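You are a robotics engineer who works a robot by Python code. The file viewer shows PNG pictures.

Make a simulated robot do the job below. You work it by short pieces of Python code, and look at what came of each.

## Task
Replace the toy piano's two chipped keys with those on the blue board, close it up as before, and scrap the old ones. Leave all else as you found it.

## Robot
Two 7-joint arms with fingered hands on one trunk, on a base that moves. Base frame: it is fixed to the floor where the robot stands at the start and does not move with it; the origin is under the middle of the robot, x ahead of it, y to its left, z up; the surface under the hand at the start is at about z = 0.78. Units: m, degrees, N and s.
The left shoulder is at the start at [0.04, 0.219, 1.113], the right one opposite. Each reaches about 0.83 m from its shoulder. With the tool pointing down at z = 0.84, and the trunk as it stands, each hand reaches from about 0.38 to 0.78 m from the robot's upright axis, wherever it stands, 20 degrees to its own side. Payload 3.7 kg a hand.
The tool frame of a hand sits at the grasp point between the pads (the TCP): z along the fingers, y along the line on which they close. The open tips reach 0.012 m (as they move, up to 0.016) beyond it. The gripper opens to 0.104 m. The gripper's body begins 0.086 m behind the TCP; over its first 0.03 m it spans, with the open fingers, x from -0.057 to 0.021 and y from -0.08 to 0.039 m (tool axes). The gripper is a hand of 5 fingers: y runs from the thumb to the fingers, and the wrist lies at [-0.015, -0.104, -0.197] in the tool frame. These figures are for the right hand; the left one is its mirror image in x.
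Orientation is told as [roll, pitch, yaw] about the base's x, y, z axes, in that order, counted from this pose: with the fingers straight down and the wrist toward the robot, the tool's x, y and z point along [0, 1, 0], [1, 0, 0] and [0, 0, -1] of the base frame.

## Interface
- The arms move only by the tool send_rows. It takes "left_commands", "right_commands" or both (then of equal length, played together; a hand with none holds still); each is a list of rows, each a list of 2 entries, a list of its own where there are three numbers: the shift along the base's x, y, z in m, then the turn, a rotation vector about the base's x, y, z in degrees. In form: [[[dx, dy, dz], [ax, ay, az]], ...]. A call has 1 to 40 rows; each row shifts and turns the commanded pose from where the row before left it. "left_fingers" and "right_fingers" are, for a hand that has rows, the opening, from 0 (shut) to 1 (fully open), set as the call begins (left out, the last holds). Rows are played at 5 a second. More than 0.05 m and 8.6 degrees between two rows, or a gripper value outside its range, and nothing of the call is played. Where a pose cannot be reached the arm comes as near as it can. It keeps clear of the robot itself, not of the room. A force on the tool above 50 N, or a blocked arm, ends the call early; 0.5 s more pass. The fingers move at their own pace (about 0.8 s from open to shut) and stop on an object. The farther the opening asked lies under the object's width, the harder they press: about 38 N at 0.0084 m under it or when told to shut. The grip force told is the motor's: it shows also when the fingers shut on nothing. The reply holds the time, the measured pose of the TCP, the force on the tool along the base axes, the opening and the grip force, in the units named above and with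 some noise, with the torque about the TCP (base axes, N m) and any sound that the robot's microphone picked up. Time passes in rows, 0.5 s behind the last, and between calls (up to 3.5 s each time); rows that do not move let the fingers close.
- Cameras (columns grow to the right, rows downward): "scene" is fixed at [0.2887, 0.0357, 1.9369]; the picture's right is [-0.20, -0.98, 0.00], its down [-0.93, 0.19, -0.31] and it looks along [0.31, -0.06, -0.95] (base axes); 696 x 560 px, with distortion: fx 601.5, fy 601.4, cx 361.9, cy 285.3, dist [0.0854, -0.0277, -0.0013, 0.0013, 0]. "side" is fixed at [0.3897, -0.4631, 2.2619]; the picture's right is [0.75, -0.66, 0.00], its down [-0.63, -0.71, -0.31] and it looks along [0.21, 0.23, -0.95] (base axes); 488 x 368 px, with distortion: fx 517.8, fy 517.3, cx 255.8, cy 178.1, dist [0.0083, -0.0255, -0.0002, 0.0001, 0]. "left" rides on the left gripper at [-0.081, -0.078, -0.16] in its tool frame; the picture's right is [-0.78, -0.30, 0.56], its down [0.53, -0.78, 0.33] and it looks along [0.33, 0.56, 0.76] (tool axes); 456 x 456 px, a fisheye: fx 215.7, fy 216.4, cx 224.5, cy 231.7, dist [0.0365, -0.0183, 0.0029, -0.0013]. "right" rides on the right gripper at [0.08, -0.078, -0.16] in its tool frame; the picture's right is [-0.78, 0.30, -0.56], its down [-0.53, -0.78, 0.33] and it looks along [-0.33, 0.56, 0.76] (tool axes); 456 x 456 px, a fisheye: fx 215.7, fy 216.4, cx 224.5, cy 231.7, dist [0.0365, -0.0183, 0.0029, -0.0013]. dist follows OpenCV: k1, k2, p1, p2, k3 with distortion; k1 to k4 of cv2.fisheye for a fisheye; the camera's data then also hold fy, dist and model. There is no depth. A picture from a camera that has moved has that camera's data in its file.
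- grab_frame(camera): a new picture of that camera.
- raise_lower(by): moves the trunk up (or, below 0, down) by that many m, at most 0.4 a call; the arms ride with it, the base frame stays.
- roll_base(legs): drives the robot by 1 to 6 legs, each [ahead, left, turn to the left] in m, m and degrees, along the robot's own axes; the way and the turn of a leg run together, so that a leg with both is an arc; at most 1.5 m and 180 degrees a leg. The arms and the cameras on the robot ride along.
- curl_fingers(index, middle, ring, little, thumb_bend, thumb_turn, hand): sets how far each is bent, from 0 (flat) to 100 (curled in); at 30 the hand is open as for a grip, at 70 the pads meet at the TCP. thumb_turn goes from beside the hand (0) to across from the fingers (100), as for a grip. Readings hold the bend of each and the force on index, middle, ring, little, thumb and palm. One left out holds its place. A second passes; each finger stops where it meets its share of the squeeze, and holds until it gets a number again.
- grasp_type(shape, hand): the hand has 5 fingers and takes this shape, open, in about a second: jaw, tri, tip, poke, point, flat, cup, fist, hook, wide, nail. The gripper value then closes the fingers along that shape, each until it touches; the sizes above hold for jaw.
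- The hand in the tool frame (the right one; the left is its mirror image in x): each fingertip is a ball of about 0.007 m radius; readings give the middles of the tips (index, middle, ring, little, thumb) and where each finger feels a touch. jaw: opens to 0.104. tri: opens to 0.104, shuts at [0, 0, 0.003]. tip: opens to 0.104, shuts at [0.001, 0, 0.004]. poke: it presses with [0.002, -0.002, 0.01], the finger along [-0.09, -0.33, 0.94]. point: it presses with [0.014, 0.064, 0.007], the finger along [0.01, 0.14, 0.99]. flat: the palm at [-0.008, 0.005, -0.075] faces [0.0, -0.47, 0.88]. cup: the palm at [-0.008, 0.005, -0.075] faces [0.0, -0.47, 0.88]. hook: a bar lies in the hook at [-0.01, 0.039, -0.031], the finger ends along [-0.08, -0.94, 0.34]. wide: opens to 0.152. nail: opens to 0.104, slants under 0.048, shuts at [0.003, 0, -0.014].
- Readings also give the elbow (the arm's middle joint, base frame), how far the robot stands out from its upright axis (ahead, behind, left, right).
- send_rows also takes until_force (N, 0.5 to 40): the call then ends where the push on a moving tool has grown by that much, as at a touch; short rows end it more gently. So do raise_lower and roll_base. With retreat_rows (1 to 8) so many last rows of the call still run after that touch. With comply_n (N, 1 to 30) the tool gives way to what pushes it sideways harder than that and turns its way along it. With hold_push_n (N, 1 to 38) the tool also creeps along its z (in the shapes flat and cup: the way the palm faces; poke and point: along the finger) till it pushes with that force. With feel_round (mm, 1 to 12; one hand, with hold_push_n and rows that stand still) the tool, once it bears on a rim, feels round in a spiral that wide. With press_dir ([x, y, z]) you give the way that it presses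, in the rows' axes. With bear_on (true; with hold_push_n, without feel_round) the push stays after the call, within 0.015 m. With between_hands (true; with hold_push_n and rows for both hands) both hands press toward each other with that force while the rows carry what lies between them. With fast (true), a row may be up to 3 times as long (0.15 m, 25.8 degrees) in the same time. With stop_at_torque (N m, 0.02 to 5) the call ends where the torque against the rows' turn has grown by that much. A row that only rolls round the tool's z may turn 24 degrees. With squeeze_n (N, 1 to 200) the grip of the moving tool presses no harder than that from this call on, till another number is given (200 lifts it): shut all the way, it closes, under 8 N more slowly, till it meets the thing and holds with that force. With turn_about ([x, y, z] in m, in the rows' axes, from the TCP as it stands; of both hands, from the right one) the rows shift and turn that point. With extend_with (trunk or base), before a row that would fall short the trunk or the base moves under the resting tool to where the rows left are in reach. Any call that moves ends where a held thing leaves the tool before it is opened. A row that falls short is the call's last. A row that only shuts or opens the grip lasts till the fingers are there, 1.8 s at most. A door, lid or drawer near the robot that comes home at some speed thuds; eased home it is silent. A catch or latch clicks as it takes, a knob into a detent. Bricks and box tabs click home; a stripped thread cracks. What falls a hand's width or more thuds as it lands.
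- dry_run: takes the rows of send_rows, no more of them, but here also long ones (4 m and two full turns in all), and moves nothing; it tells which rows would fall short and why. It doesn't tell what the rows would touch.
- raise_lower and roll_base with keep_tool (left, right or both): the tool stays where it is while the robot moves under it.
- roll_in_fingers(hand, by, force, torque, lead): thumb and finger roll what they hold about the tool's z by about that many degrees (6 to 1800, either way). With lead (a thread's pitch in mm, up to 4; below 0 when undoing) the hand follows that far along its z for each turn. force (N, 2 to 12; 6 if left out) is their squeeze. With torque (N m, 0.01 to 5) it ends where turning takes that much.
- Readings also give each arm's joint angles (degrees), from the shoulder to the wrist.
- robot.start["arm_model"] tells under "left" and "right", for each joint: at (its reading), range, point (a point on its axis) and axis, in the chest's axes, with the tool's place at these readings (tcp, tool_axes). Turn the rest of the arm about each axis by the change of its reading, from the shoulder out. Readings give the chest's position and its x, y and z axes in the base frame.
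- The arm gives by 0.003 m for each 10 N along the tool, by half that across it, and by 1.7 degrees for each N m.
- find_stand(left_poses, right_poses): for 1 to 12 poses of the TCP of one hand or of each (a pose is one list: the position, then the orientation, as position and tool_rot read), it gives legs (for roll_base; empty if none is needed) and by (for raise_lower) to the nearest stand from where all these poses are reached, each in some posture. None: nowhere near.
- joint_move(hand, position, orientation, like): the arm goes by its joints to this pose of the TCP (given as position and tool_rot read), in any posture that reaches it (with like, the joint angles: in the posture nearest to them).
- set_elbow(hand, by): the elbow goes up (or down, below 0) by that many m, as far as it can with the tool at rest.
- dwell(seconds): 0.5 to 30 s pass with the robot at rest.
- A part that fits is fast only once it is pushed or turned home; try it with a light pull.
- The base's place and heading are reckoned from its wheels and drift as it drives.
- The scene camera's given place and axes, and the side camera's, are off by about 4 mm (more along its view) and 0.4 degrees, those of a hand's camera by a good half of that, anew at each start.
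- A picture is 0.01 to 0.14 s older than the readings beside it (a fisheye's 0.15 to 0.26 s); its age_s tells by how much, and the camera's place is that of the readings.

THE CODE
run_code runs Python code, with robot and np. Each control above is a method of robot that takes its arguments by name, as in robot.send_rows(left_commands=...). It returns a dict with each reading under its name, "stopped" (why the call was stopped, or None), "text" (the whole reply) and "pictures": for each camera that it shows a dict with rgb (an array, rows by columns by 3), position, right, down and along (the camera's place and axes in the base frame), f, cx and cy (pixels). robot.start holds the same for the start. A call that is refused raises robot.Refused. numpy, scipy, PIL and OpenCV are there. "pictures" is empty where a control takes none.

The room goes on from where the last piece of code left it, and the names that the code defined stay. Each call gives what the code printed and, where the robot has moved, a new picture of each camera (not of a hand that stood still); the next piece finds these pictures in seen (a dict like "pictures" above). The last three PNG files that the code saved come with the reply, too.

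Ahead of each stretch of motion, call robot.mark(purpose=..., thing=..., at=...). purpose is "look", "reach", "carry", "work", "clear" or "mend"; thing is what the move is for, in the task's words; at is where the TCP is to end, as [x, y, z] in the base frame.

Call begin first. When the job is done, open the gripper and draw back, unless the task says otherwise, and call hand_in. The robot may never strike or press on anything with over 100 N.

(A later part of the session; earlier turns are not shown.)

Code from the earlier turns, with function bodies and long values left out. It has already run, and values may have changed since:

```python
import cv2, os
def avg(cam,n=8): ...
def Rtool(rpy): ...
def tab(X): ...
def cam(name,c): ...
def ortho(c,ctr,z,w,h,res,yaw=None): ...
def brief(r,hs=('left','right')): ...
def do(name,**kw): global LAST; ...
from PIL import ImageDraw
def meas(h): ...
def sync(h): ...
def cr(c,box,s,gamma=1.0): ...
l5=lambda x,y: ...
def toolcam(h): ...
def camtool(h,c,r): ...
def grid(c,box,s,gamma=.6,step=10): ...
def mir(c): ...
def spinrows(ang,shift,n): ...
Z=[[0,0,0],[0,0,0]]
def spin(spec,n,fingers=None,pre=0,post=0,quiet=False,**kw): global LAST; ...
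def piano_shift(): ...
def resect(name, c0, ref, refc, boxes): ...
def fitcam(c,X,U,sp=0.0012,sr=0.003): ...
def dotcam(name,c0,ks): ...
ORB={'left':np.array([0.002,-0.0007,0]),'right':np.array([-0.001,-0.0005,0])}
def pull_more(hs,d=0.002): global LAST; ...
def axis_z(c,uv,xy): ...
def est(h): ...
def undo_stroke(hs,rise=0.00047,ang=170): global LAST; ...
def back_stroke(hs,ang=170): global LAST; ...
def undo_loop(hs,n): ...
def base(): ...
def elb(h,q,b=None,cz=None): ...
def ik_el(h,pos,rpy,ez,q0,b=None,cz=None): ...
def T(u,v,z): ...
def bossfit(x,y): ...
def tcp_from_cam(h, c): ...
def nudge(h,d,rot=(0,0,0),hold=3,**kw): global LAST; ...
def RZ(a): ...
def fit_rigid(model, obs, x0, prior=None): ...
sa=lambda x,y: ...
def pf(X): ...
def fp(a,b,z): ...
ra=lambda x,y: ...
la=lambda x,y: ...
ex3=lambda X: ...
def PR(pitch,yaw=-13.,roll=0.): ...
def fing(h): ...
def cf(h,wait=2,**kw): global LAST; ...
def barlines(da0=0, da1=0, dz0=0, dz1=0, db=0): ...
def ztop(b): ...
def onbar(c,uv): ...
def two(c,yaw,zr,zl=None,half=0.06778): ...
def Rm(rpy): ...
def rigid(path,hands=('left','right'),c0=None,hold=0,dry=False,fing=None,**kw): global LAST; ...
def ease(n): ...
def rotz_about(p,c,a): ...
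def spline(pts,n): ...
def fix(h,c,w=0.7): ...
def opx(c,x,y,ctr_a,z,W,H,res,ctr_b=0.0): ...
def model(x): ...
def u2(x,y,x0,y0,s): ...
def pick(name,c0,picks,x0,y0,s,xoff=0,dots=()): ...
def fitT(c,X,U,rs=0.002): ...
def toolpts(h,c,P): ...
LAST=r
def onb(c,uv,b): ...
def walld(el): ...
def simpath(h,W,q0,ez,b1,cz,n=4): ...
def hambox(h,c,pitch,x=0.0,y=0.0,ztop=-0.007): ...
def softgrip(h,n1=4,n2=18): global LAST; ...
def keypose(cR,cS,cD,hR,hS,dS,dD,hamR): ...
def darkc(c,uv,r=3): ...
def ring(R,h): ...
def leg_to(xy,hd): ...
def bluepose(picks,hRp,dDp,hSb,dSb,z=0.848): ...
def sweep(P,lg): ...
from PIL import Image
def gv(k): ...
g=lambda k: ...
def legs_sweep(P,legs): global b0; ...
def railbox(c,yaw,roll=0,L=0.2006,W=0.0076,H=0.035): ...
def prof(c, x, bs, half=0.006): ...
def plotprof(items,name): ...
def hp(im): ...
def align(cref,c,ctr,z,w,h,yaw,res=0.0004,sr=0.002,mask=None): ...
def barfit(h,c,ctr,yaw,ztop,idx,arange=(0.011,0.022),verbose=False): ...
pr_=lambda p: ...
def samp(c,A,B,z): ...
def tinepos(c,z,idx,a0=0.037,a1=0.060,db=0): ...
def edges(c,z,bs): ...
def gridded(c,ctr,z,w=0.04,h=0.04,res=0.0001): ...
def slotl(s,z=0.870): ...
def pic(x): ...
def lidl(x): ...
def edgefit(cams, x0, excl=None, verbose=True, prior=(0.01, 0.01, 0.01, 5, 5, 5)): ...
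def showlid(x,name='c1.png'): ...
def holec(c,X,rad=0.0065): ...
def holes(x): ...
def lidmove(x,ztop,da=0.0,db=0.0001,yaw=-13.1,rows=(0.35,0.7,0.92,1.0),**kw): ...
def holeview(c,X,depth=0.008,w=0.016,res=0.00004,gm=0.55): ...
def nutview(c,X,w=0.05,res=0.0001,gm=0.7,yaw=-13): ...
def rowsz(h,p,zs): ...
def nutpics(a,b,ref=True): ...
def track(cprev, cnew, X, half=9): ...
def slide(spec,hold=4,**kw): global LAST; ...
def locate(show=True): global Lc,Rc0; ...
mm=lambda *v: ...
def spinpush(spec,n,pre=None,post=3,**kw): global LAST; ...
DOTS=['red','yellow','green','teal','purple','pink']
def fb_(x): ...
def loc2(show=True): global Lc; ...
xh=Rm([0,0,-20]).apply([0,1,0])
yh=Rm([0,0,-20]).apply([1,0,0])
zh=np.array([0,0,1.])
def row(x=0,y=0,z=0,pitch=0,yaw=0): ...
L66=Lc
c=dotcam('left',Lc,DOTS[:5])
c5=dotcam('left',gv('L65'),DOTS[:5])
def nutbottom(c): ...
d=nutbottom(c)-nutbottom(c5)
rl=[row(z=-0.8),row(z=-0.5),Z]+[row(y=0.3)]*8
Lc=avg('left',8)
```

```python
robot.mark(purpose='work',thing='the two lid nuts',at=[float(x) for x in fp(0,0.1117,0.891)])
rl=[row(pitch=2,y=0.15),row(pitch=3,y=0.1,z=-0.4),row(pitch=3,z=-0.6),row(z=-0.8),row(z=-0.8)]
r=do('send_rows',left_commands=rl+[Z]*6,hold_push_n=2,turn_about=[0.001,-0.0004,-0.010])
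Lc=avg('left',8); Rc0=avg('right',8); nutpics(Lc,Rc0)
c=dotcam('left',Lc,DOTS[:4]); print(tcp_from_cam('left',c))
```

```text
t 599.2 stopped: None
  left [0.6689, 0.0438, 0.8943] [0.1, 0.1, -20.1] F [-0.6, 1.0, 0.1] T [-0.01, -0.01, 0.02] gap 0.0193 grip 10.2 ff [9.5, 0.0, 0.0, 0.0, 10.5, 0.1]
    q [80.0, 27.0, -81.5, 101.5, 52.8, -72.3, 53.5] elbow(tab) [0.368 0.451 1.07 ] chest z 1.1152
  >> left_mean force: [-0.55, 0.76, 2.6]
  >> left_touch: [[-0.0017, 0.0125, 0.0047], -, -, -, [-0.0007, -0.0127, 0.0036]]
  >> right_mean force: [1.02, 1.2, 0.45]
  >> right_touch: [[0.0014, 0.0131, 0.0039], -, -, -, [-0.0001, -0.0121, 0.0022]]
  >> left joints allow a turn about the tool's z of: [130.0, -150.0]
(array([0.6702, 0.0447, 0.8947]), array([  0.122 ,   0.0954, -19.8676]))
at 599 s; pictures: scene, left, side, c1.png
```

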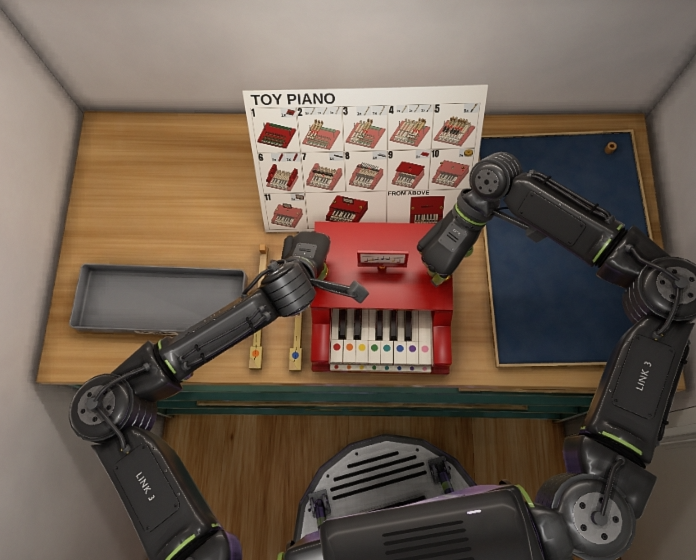

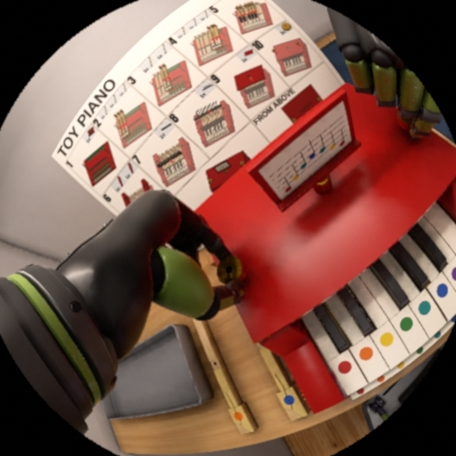

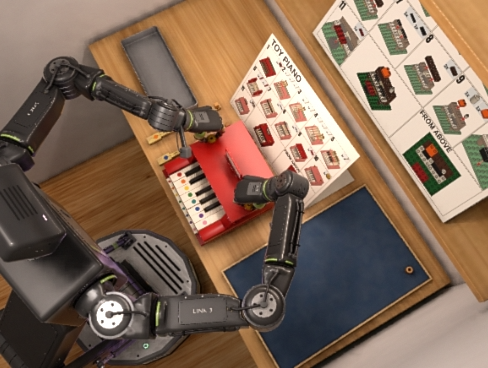

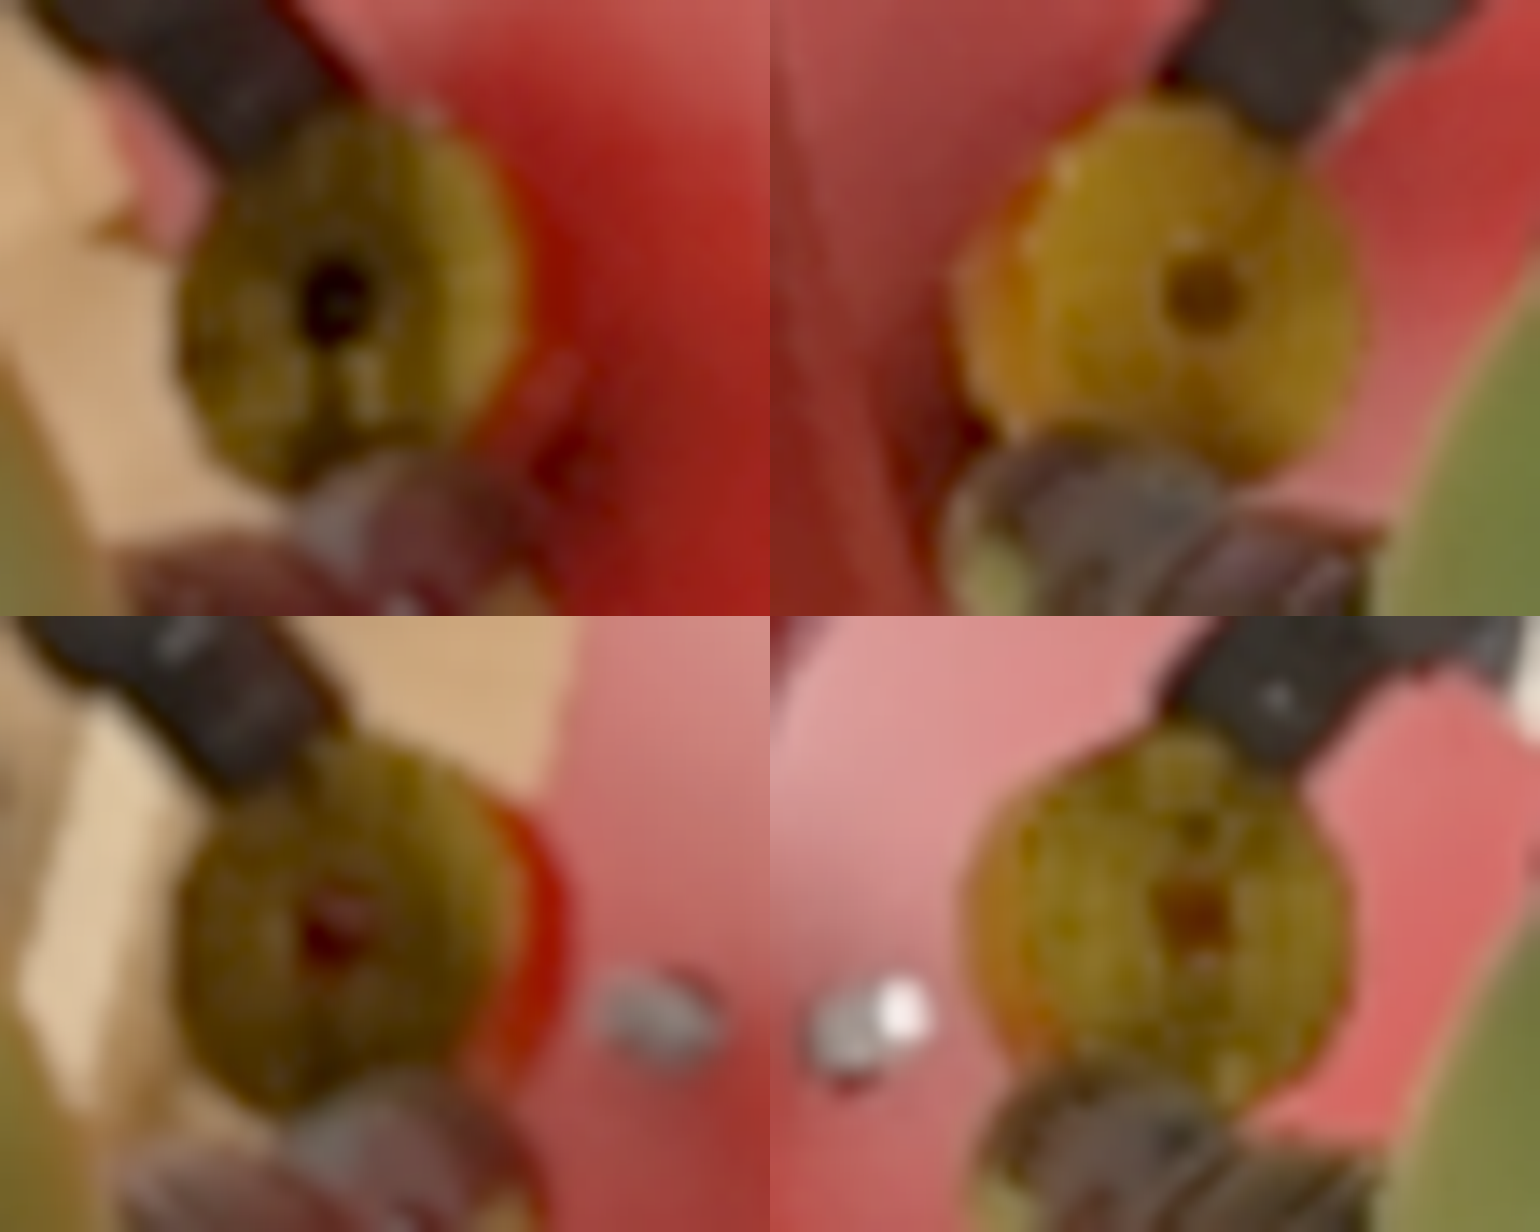

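```python
TT={'left':0,'right':45}
spinpush({'left':(-125,-ORB['left']*125/170+[-0.0003,0.0003,0]),'right':(-122,-ORB['right']*125/170+[0.0003,0.0004,0])},9,post=2,hold_push_n=2)
TT['left']+=125; TT['right']+=122
print(est('left'),est('right'))
r=do('send_rows',left_commands=[mm(0,0,1.2),mm(0,0,1.0),Z,Z,Z],right_commands=[mm(0,0,1.2),mm(0,0,1.0),Z,Z,Z])
Lc=avg('left',6); Rc0=avg('right',6); nutpics(Lc,Rc0)
```

```text
601.7 None left [0.6684, 0.0408, 0.8942] [0.0, -0.5, -145.3] F [2.26, -4.83, 1.5] T [0.0, -0.02, 0.03] gap 0.0172 touch [[-0.0003, 0.0127, 0.0037], [0.0016, -0.0118, 0.0038]]
601.7 None right [0.6173, -0.1777, 0.8923] [0.1, 0.2, 4.3] F [-1.01, 0.48, 1.67] T [0.01, -0.02, 0.01] gap 0.0241 touch [[0.0013, 0.0123, 0.0032], [0.0001, -0.0124, 0.0017]]
[0.6684 0.0408 0.8942] [ 0.6173 -0.1777  0.8923]
t 602.7 stopped: None
  left [0.6685, 0.0408, 0.8944] [0.0, -0.5, -145.4] F [2.3, -6.4, -2.2] T [-0.06, 0.01, 0.01] gap 0.0178 grip 10.4 ff [9.9, 0.1, 0.0, 0.0, 8.4, 0.0]
    q [83.3, -0.8, -73.1, 31.7, 106.7, -108.5, -110.8] elbow(tab) [0.435 0.313 1.087] chest z 1.115
  right [0.6174, -0.1777, 0.8929] [0.1, 0.2, 4.4] F [-1.8, -0.2, -0.7] T [-0.03, 0.02, 0.02] gap 0.0236 grip 10.8 ff [7.2, 0.0, 0.1, 0.0, 8.5, 0.1]
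    q [95.3, 58.1, -101.0, 126.0, 52.7, -70.4, 74.9] elbow(tab) [ 0.49  -0.368  1.128] chest z 1.115
  >> left_mean force: [1.79, -5.87, -1.58]
  >> left_touch: [[0.0005, 0.0131, 0.0041], -, -, -, [0.0007, -0.0121, 0.0035]]
  >> right_mean force: [-1.65, 0.72, -0.95]
  >> right_touch: [[0.0011, 0.012, 0.0032], -, -, -, [0.0002, -0.0126, 0.0037]]
  >> left joints allow a turn about the tool's z of: [10.0, -270.0]
  >> right joints allow a turn about the tool's z of: [110.0, -220.0]
at 603 s; pictures: scene, right, left, side, c1.png
```

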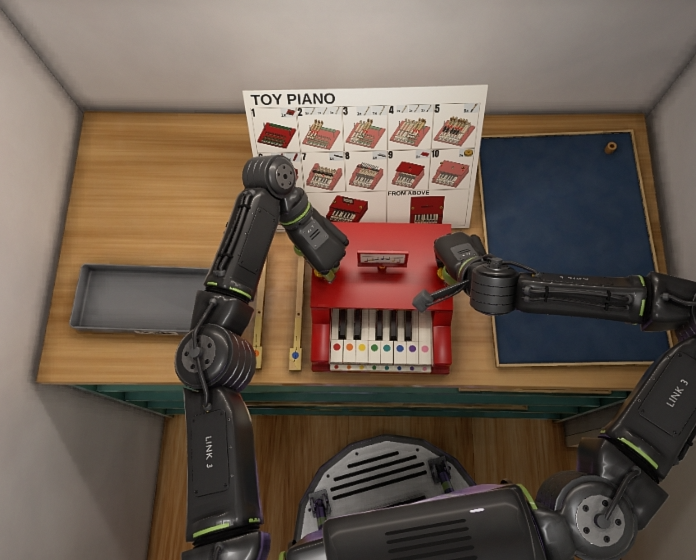

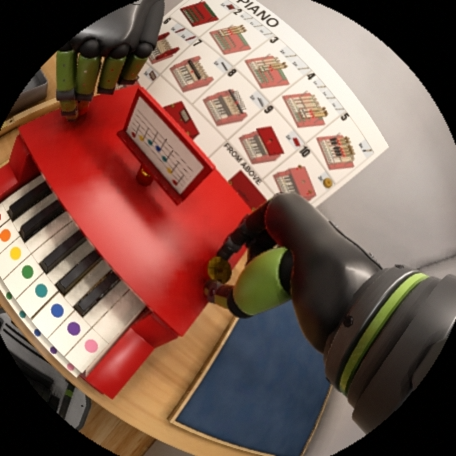

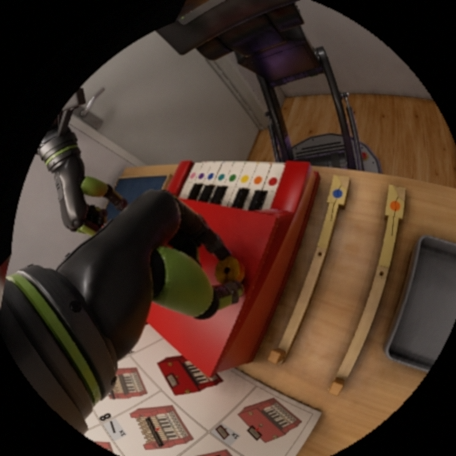

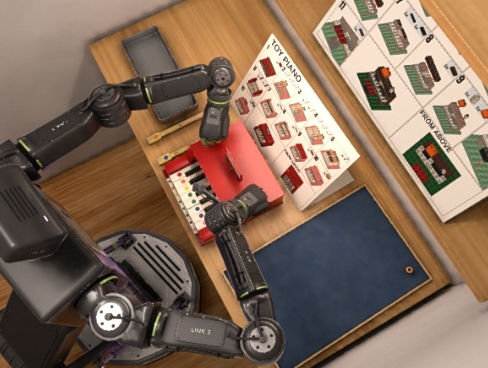

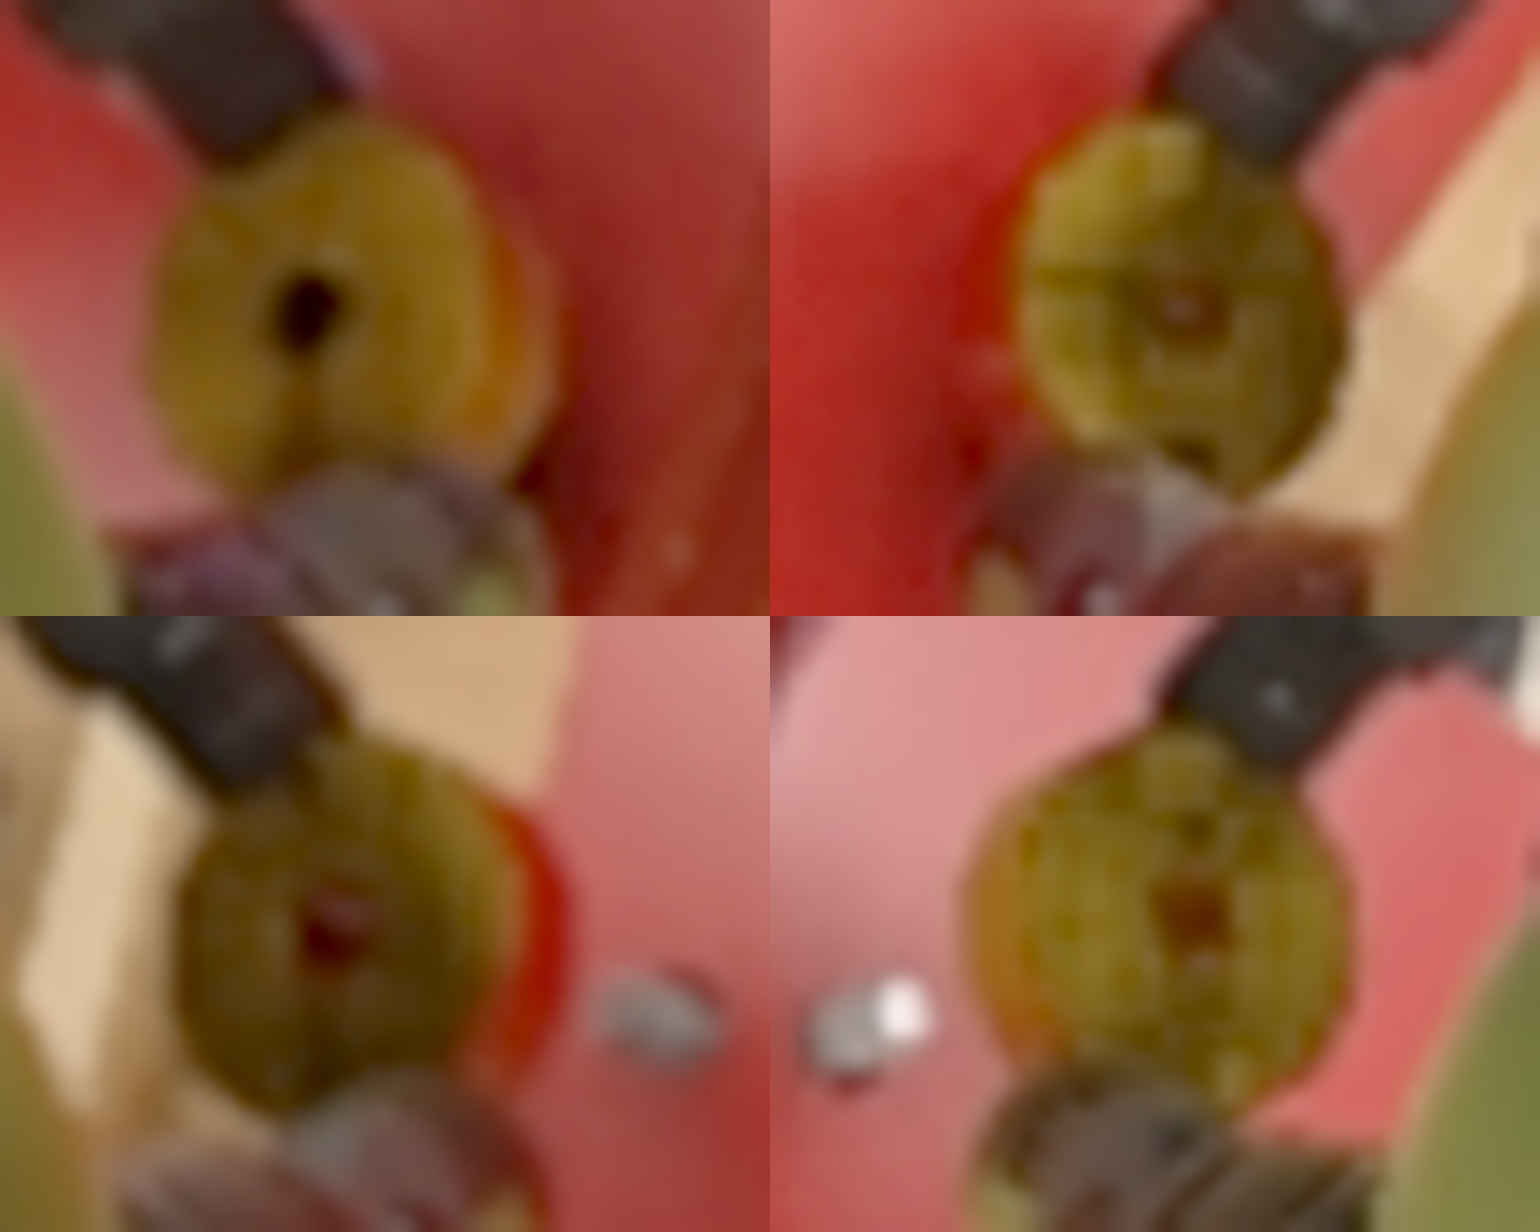

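```python
ang={'left':170,'right':170}
LAST=robot.send_rows(left_commands=[Z]+spinrows(170,ORB['left']+[0.0003,-0.0016,-0.0005],10)+[Z],right_commands=[Z]+spinrows(170,ORB['right']+[-0.0005,0.0002,-0.0003],10)+[Z],left_fingers=0.37,right_fingers=0.37); brief(LAST)
def nutfind(h,pic,z=0.0,show=None):
    # nut centre in the tool frame (mm), for its top z mm below the TCP
    c=cam(h,pic); p,o=tcp_from_cam(h,c); res=0.0002; ctr=p-[0,0,z/1e3]
    im,back=ortho(c,ctr,ctr[2],0.044,0.044,res,o[2]); f=im.astype(np.float32); n=f.shape[0]
    br=(f[...,1]-f[...,2])/(f.sum(2)+30); G=f[...,1]
    k=np.arange(-80,81)*res; rr=np.hypot(*np.meshgrid(k,k)); aa=np.arctan2(-k[:,None]+0*k,-k[None,:]+0*k[:,None])  # angle from +x(tool) toward +y
    cd=Rtool(o).T@(np.array(c['position'])-p); ca=np.arctan2(cd[1],cd[0]); far=np.cos(aa-ca)<0.2; free=np.abs(np.sin(aa))<0.8
    ring=((rr>0.011)&(rr<0.013)&far&free).astype(np.float32); out=((rr>0.013)&(rr<0.015)&far&free).astype(np.float32); K1=ring/ring.sum()-out/out.sum()
    hole=(rr<0.0024).astype(np.float32); ann=((rr>0.003)&(rr<0.0052)).astype(np.float32); K2=ann/ann.sum()-hole/hole.sum()
    s1=cv2.filter2D(br,-1,K1); s2=cv2.filter2D(np.log(G+10),-1,K2); sc=s1/0.2+s2/0.4; m=np.zeros_like(sc); m[n//2-25:n//2+25,n//2-25:n//2+25]=1
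    i,j=np.unravel_index((sc*m).argmax(),sc.shape); X=back(j,i); q=Rtool(o).T@(X-p)
    I_=Image.fromarray((255*(im/255.)**0.6).astype(np.uint8)).resize((n*2,n*2),Image.LANCZOS); d=ImageDraw.Draw(I_)
    for r_ in(0.013,0.0028): d.ellipse([2*j+1-2*r_/res,2*i+1-2*r_/res,2*j+1+2*r_/res,2*i+1+2*r_/res],outline=(0,255,255))
    d.line([n-8,n,n+8,n],fill='white'); d.line([n,n-8,n,n+8],fill='white')
    return q[:2]*1e3,(X-p),np.array(I_),(round(float(s1[i,j]),2),round(float(s2[i,j]),2))
ims=[]
for h in('left','right'):
    pic=avg(h,5); q,w,im,sc=nutfind(h,pic); ims.append(im); print(h,q,sc,np.round(tcp_from_cam(h,cam(h,pic))[0],4))
Image.fromarray(np.concatenate(ims,1)).save('c1.png'); print(piano_shift())
```

```text
t 607.3 stopped: None
  left [0.6703, 0.0417, 0.8949] [0.1, -0.3, 24.8] F [-0.2, -1.0, -0.3] T [0.0, 0.0, -0.04] gap 0.0369 grip 0.1 ff [0.0, 0.0, 0.0, 0.0, 0.0, 0.0]
    q [78.1, 13.3, -79.5, 95.0, 41.4, -103.8, 93.9] elbow(tab) [0.403 0.385 1.053] chest z 1.1147
  right [0.6154, -0.1785, 0.8948] [-0.2, 0.0, 174.6] F [0.4, -0.8, 0.9] T [-0.01, 0.01, -0.02] gap 0.0371 grip 0.0 ff [0.0, 0.0, 0.0, 0.0, 0.0, 0.0]
    q [91.1, 31.6, -96.2, 70.7, 120.7, -109.5, -128.9] elbow(tab) [ 0.553 -0.239  1.117] chest z 1.1147
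  >> left joints allow a turn about the tool's z of: [180.0, -100.0]
  >> right joints allow a turn about the tool's z of: [280.0, -50.0]
left [ 1.1 -2.7] (0.07, 0.82) [0.6704 0.0419 0.8932]
right [ 0.1 -0.3] (0.13, 0.84) [ 0.617  -0.1753  0.8939]
(0.918, array([-0.1809,  0.1156], dtype=float32))
at 607 s; pictures: scene, right, left, side, c1.png
```

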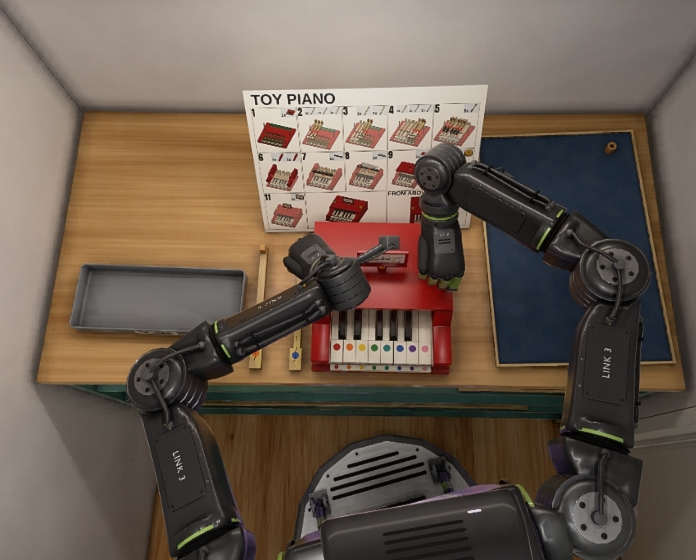

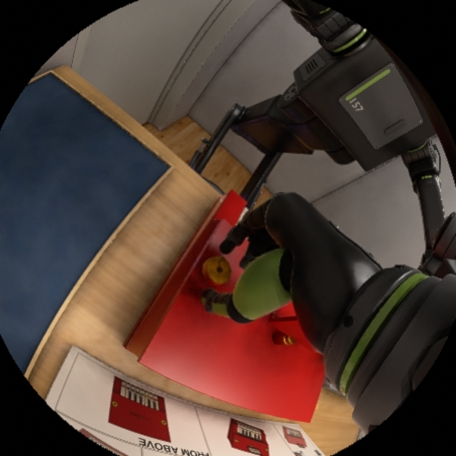

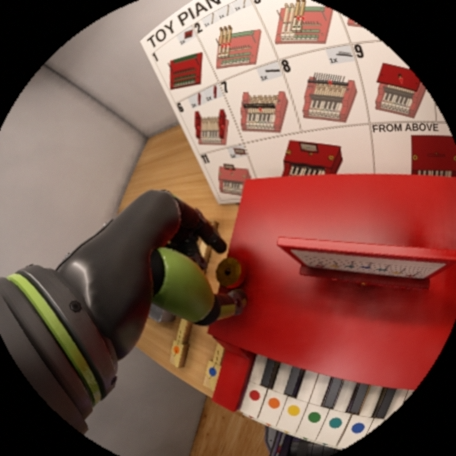

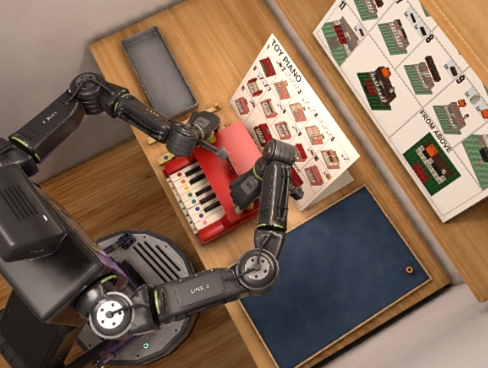

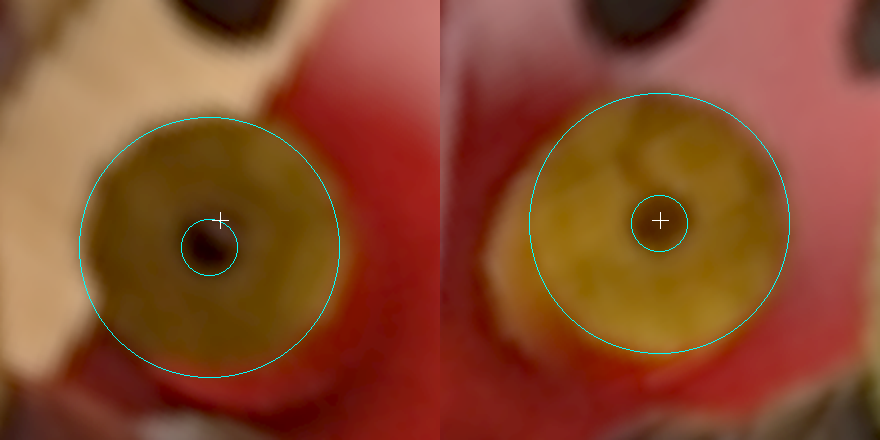

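```python
def nutfind(h,pic,z=0.0):
    c=cam(h,pic); p,o=tcp_from_cam(h,c); res=0.0002; ctr=p-[0,0,z/1e3]
    im,back=ortho(c,ctr,ctr[2],0.044,0.044,res,o[2]); f=im.astype(np.float32); n=f.shape[0]
    br=(f[...,1]-f[...,2])/(f[...,0]+f[...,2]+20)
    k=np.arange(-80,81)*res; rr=np.hypot(*np.meshgrid(k,k)); aa=np.arctan2(-k[:,None]+0*k,-k[None,:]+0*k[:,None])
    ring=((rr>0.0113)&(rr<0.0128)).astype(np.float32); out=((rr>0.0128)&(rr<0.0143)).astype(np.float32); K1=ring/ring.sum()-out/out.sum()
    sc=cv2.filter2D(br,-1,K1); m=np.zeros_like(sc); m[n//2-25:n//2+25,n//2-25:n//2+25]=1
    sm=sc*m; w=np.clip(sm-0.85*sm.max(),0,None); jj,ii=np.meshgrid(np.arange(n),np.arange(n)); j,i=(w*jj).sum()/w.sum(),(w*ii).sum()/w.sum()
    X=back(j,i); q=Rtool(o).T@(X-p)
    I_=Image.fromarray((255*(im/255.)**0.6).astype(np.uint8)).resize((n*2,n*2),Image.LANCZOS); d=ImageDraw.Draw(I_)
    for r_ in(0.0128,0.0028): d.ellipse([2*j+1-2*r_/res,2*i+1-2*r_/res,2*j+1+2*r_/res,2*i+1+2*r_/res],outline=(0,255,255))
    d.line([n-8,n,n+8,n],fill='white'); d.line([n,n-8,n,n+8],fill='white')
    return q[:2]*1e3,(X-p),np.array(I_),round(float(sm.max()),2)
ims=[]
for h in('left','right'):
    pic=avg(h,5); q,w,im,sc=nutfind(h,pic,-1.0); ims.append(im); print(h,np.round(q,1),np.round(w*1e3,1),sc)
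Image.fromarray(np.concatenate(ims,1)).save('c1.png')
for k in('L2','L3','L4','L5','R2','R3','R4','R5'):
    h='left' if k[0]=='L' else 'right'; print(k,np.round(tcp_from_cam(h,cam(h,gv(k)))[0],4),np.round(tcp_from_cam(h,cam(h,gv(k)))[1]))
```

```text
left [-0.  -2.8] [-2.5 -1.2  1. ] 0.12
right [ 1.2 -1.3] [ 1.2 -1.3  1. ] 0.15
L2 [0.6258 0.1199 1.0524] [0. 0. 3.]
L3 [0.6697 0.0433 0.9159] [ -0.   0. -20.]
L4 [0.668  0.0463 0.8879] [ -0.   0. -20.]
L5 [0.6666 0.0449 0.8924] [ -0.  -0. -20.]
R2 [ 0.6187 -0.1844  1.0299] [-0.  0.  8.]
R3 [ 0.6203 -0.1711  0.9181] [-0.  0.  5.]
R4 [ 0.6186 -0.1731  0.8881] [ 0. -0.  5.]
R5 [ 0.6169 -0.1757  0.8917] [  -1.    1. -156.]
at 607 s; pictures: c1.png
```

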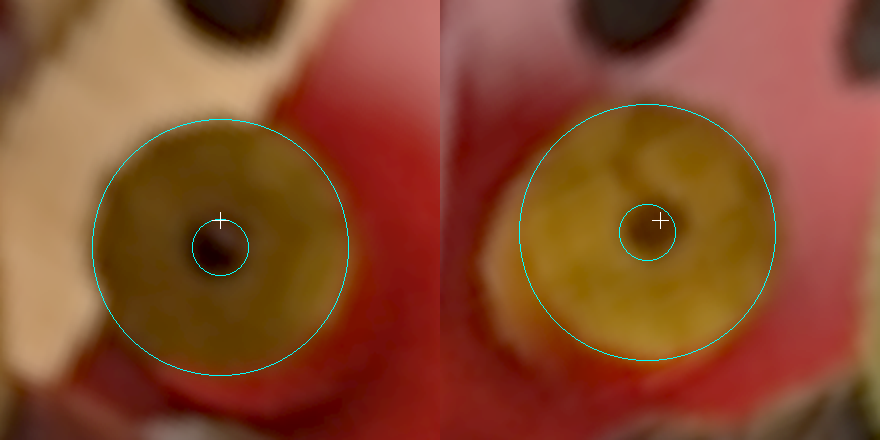

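```python
BIAS={'left':np.array([0,-0.4-0.7]),'right':np.array([0.6,-0.5])}
ORB2={h:ORB[h].copy() for h in ORB}; ZE={'left':0.8943,'right':0.8943}; NIM=[]
def ztop(h): return 0.8960-TT[h]/360*0.001
def centre(h,gain=0.9):
    pic=avg(h,3); p,o=tcp_from_cam(h,cam(h,pic)); zm=(meas(h)[0][2]+p[2])/2+{'left':0.0,'right':0.0003}[h]
    ZE[h]=0.65*ZE[h]+0.35*zm
    q,w,im,sc=nutfind(h,pic,(ZE[h]-ztop(h))*1e3); NIM.append(im); q=q-BIAS[h]
    e=Rtool(o)@np.r_[q,0]/1e3*gain; e[2]=np.clip(max(0.8905,ztop(h)-0.0002)-ZE[h],-0.0012,0.0012); ZE[h]+=e[2]
    if sc<0.06 or np.linalg.norm(q)>4.5: raise Exception('nut not found %s %s %s'%(h,q,sc))
    return e,q
def tight(hs,ang=170,n=10,**kw):
    global LAST
    a={};Q={}
    for h in hs:
        e,Q[h]=centre(h); dz=0 if 'hold_push_n' in kw or ZE[h]<0.8908 else -ang/360*0.001
        a[h+'_commands']=[[e.tolist(),[0,0,0]],Z,Z]+spinrows(-ang,-ORB2[h]*ang/170+[0,0,dz],n)+[Z]*2; a[h+'_fingers']=0; ZE[h]+=dz
    y0={h:LAST[h+'_tool_rot'][2] for h in hs}
    LAST=robot.send_rows(**a,squeeze_n=10,**kw)
    for h in hs:
        turned=(y0[h]-LAST[h+'_tool_rot'][2]+20)%360-20; TT[h]+=turned
        print(LAST['clock'],h[0],'off',np.round(Q[h],1),'turned %.0f total %.0f'%(turned,TT[h]),'p',LAST[h+'_position'],'F',LAST.get(h+'_mean force',LAST[h+'_contact_force']),'T',LAST[h+'_torque'],'gap',LAST[h+'_finger_gap'],'el %.2f'%walld(tab(LAST[h+'_elbow'])) if h=='right' else '')
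    if LAST['stopped']: print('STOP',LAST['stopped'])
    for l in LAST['text'].split('\n'):
        if 'sound' in l or 'heard' in l or 'click' in l or 'crack' in l: print('  >>',l)
    return LAST['stopped']
def wind(hs,ang=170,n=9):
    global LAST
    LAST=robot.send_rows(**{h+'_commands':[Z]+spinrows(ang,ORB2[h]*ang/170,n) for h in hs},**{h+'_fingers':0.37 for h in hs})
    if LAST['stopped']: raise Exception(LAST['stopped'])
print(np.round([r_[1][2] for r_ in spinrows(170,[0,0,0],9)],1))
tight(('left','right'),hold_push_n=1.5)
Lc=avg('left',4); Rc0=avg('right',4); nutpics(Lc,Rc0)
```

```text
[12.1 21.9 21.9 21.9 21.9 21.9 21.9 17.5  8.8]
610.5 l off [-0.3 -1.9] turned 170 total 295 p [0.6675, 0.04, 0.8953] F [-0.48, 1.59, 1.17] T [0.01, 0.0, 0.03] gap 0.018 
610.5 r off [ 0.6 -0.9] turned 170 total 337 p [0.6179, -0.1777, 0.8952] F [0.04, -0.73, 1.88] T [0.0, -0.02, 0.03] gap 0.0201 el 0.13
at 611 s; pictures: scene, right, left, side, c1.png
```

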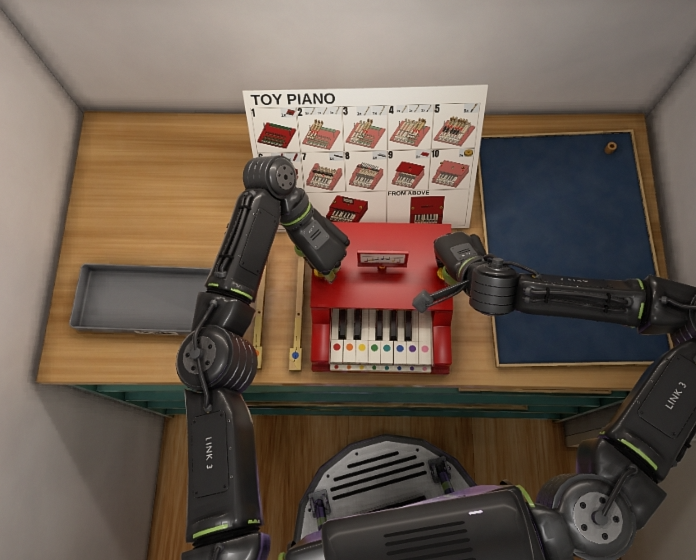

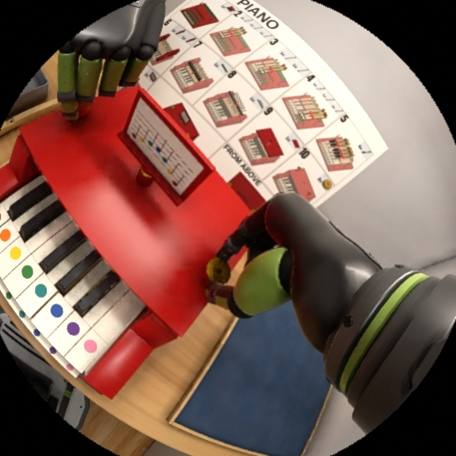

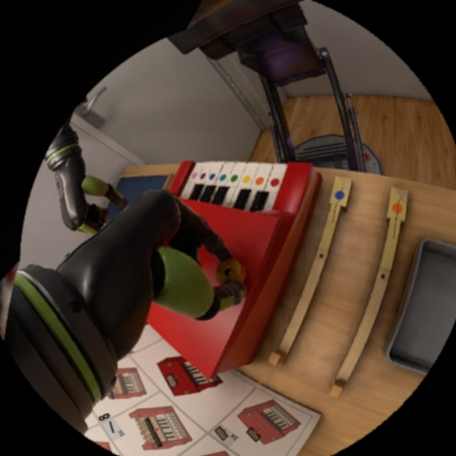

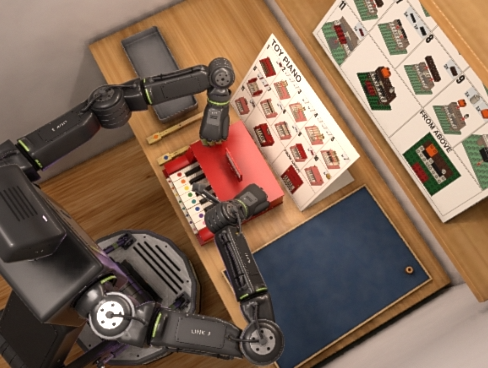

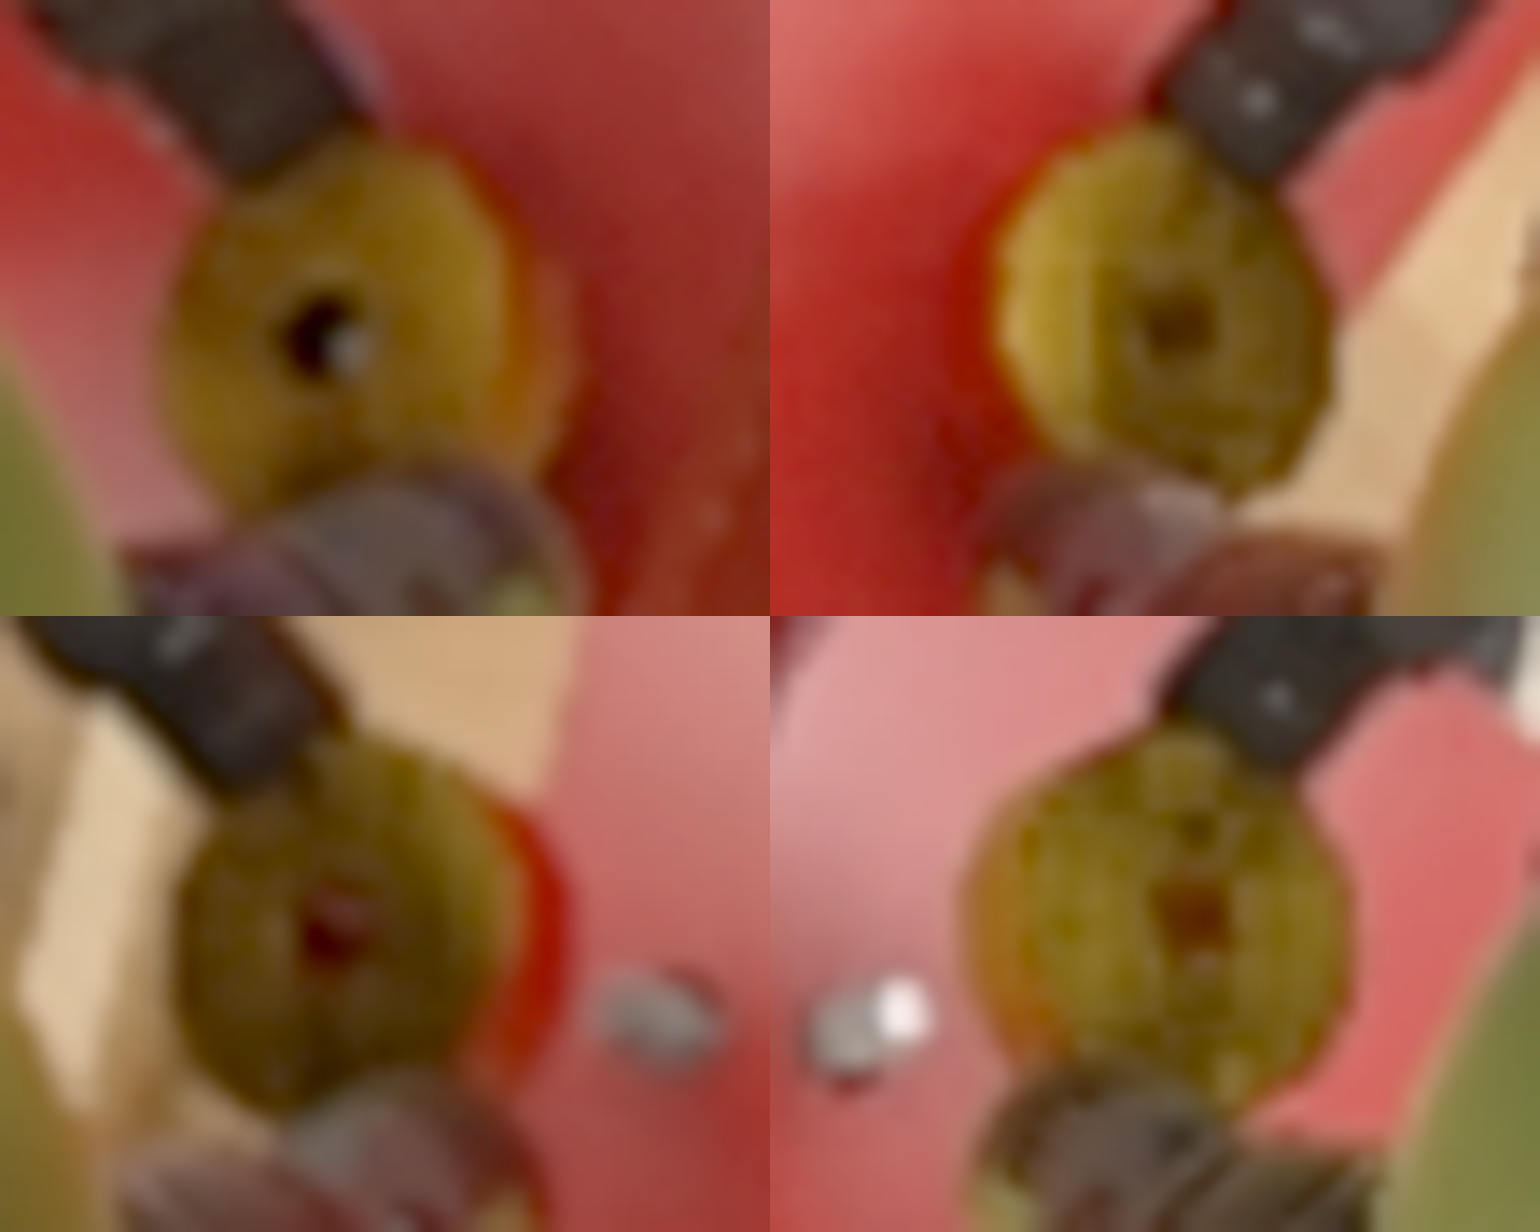

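```python
NIM=[]
for h in ZE: ZE[h]=0.8950
both=('left','right')
for k in range(4):
    wind(both)
    if tight(both,stop_at_torque=0.15): break
Image.fromarray(np.concatenate([np.concatenate(NIM[0::2],1),np.concatenate(NIM[1::2],1)],0)).resize((330*len(NIM)//2,660)).save('c2.png')
Lc=avg('left',4); Rc0=avg('right',4); nutpics(Lc,Rc0,ref=False); print(ZE,piano_shift())
```

```text
618.9 l off [ 0.9 -0.1] turned 170 total 464 p [0.6672, 0.0418, 0.8927] F [0.27, -0.69, -0.03] T [-0.01, -0.02, 0.04] gap 0.0185 
618.9 r off [-0.2  0.2] turned 170 total 507 p [0.6178, -0.1776, 0.8916] F [-0.34, -1.44, 1.06] T [0.01, 0.02, 0.03] gap 0.0217 el 0.13
625.7 l off [-1.2 -0.2] turned 170 total 634 p [0.6661, 0.041, 0.8932] F [3.28, 3.1, 0.18] T [0.01, -0.02, 0.02] gap 0.0249 
625.7 r off [0.3 0.1] turned 170 total 677 p [0.6174, -0.1773, 0.8929] F [-1.07, -1.47, 0.23] T [0.04, 0.02, 0.0] gap 0.0228 el 0.13
634.3 l off [0.2 0.7] turned 170 total 804 p [0.6666, 0.0427, 0.8933] F [-4.0, 4.96, 1.63] T [0.0, -0.02, 0.03] gap 0.0215 
634.3 r off [-0.5 -0. ] turned 170 total 847 p [0.6173, -0.1766, 0.8932] F [-0.85, -2.28, 0.67] T [-0.05, 0.04, 0.04] gap 0.0207 el 0.13
641.5 l off [ 1.4 -0.2] turned 170 total 974 p [0.6658, 0.0411, 0.893] F [3.74, 0.14, 1.87] T [0.04, -0.01, 0.07] gap 0.0213 
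641.5 r off [ 1.  -0.2] turned 170 total 1017 p [0.6173, -0.1764, 0.8923] F [-1.69, -0.66, 1.43] T [0.0, -0.02, 0.02] gap 0.0215 el 0.13
{'left': np.float64(0.893093888888889), 'right': np.float64(0.8929755555555556)} (0.92, array([-0.1675,  0.1068], dtype=float32))
at 642 s; pictures: scene, left, side, c2.png, c1.png
```

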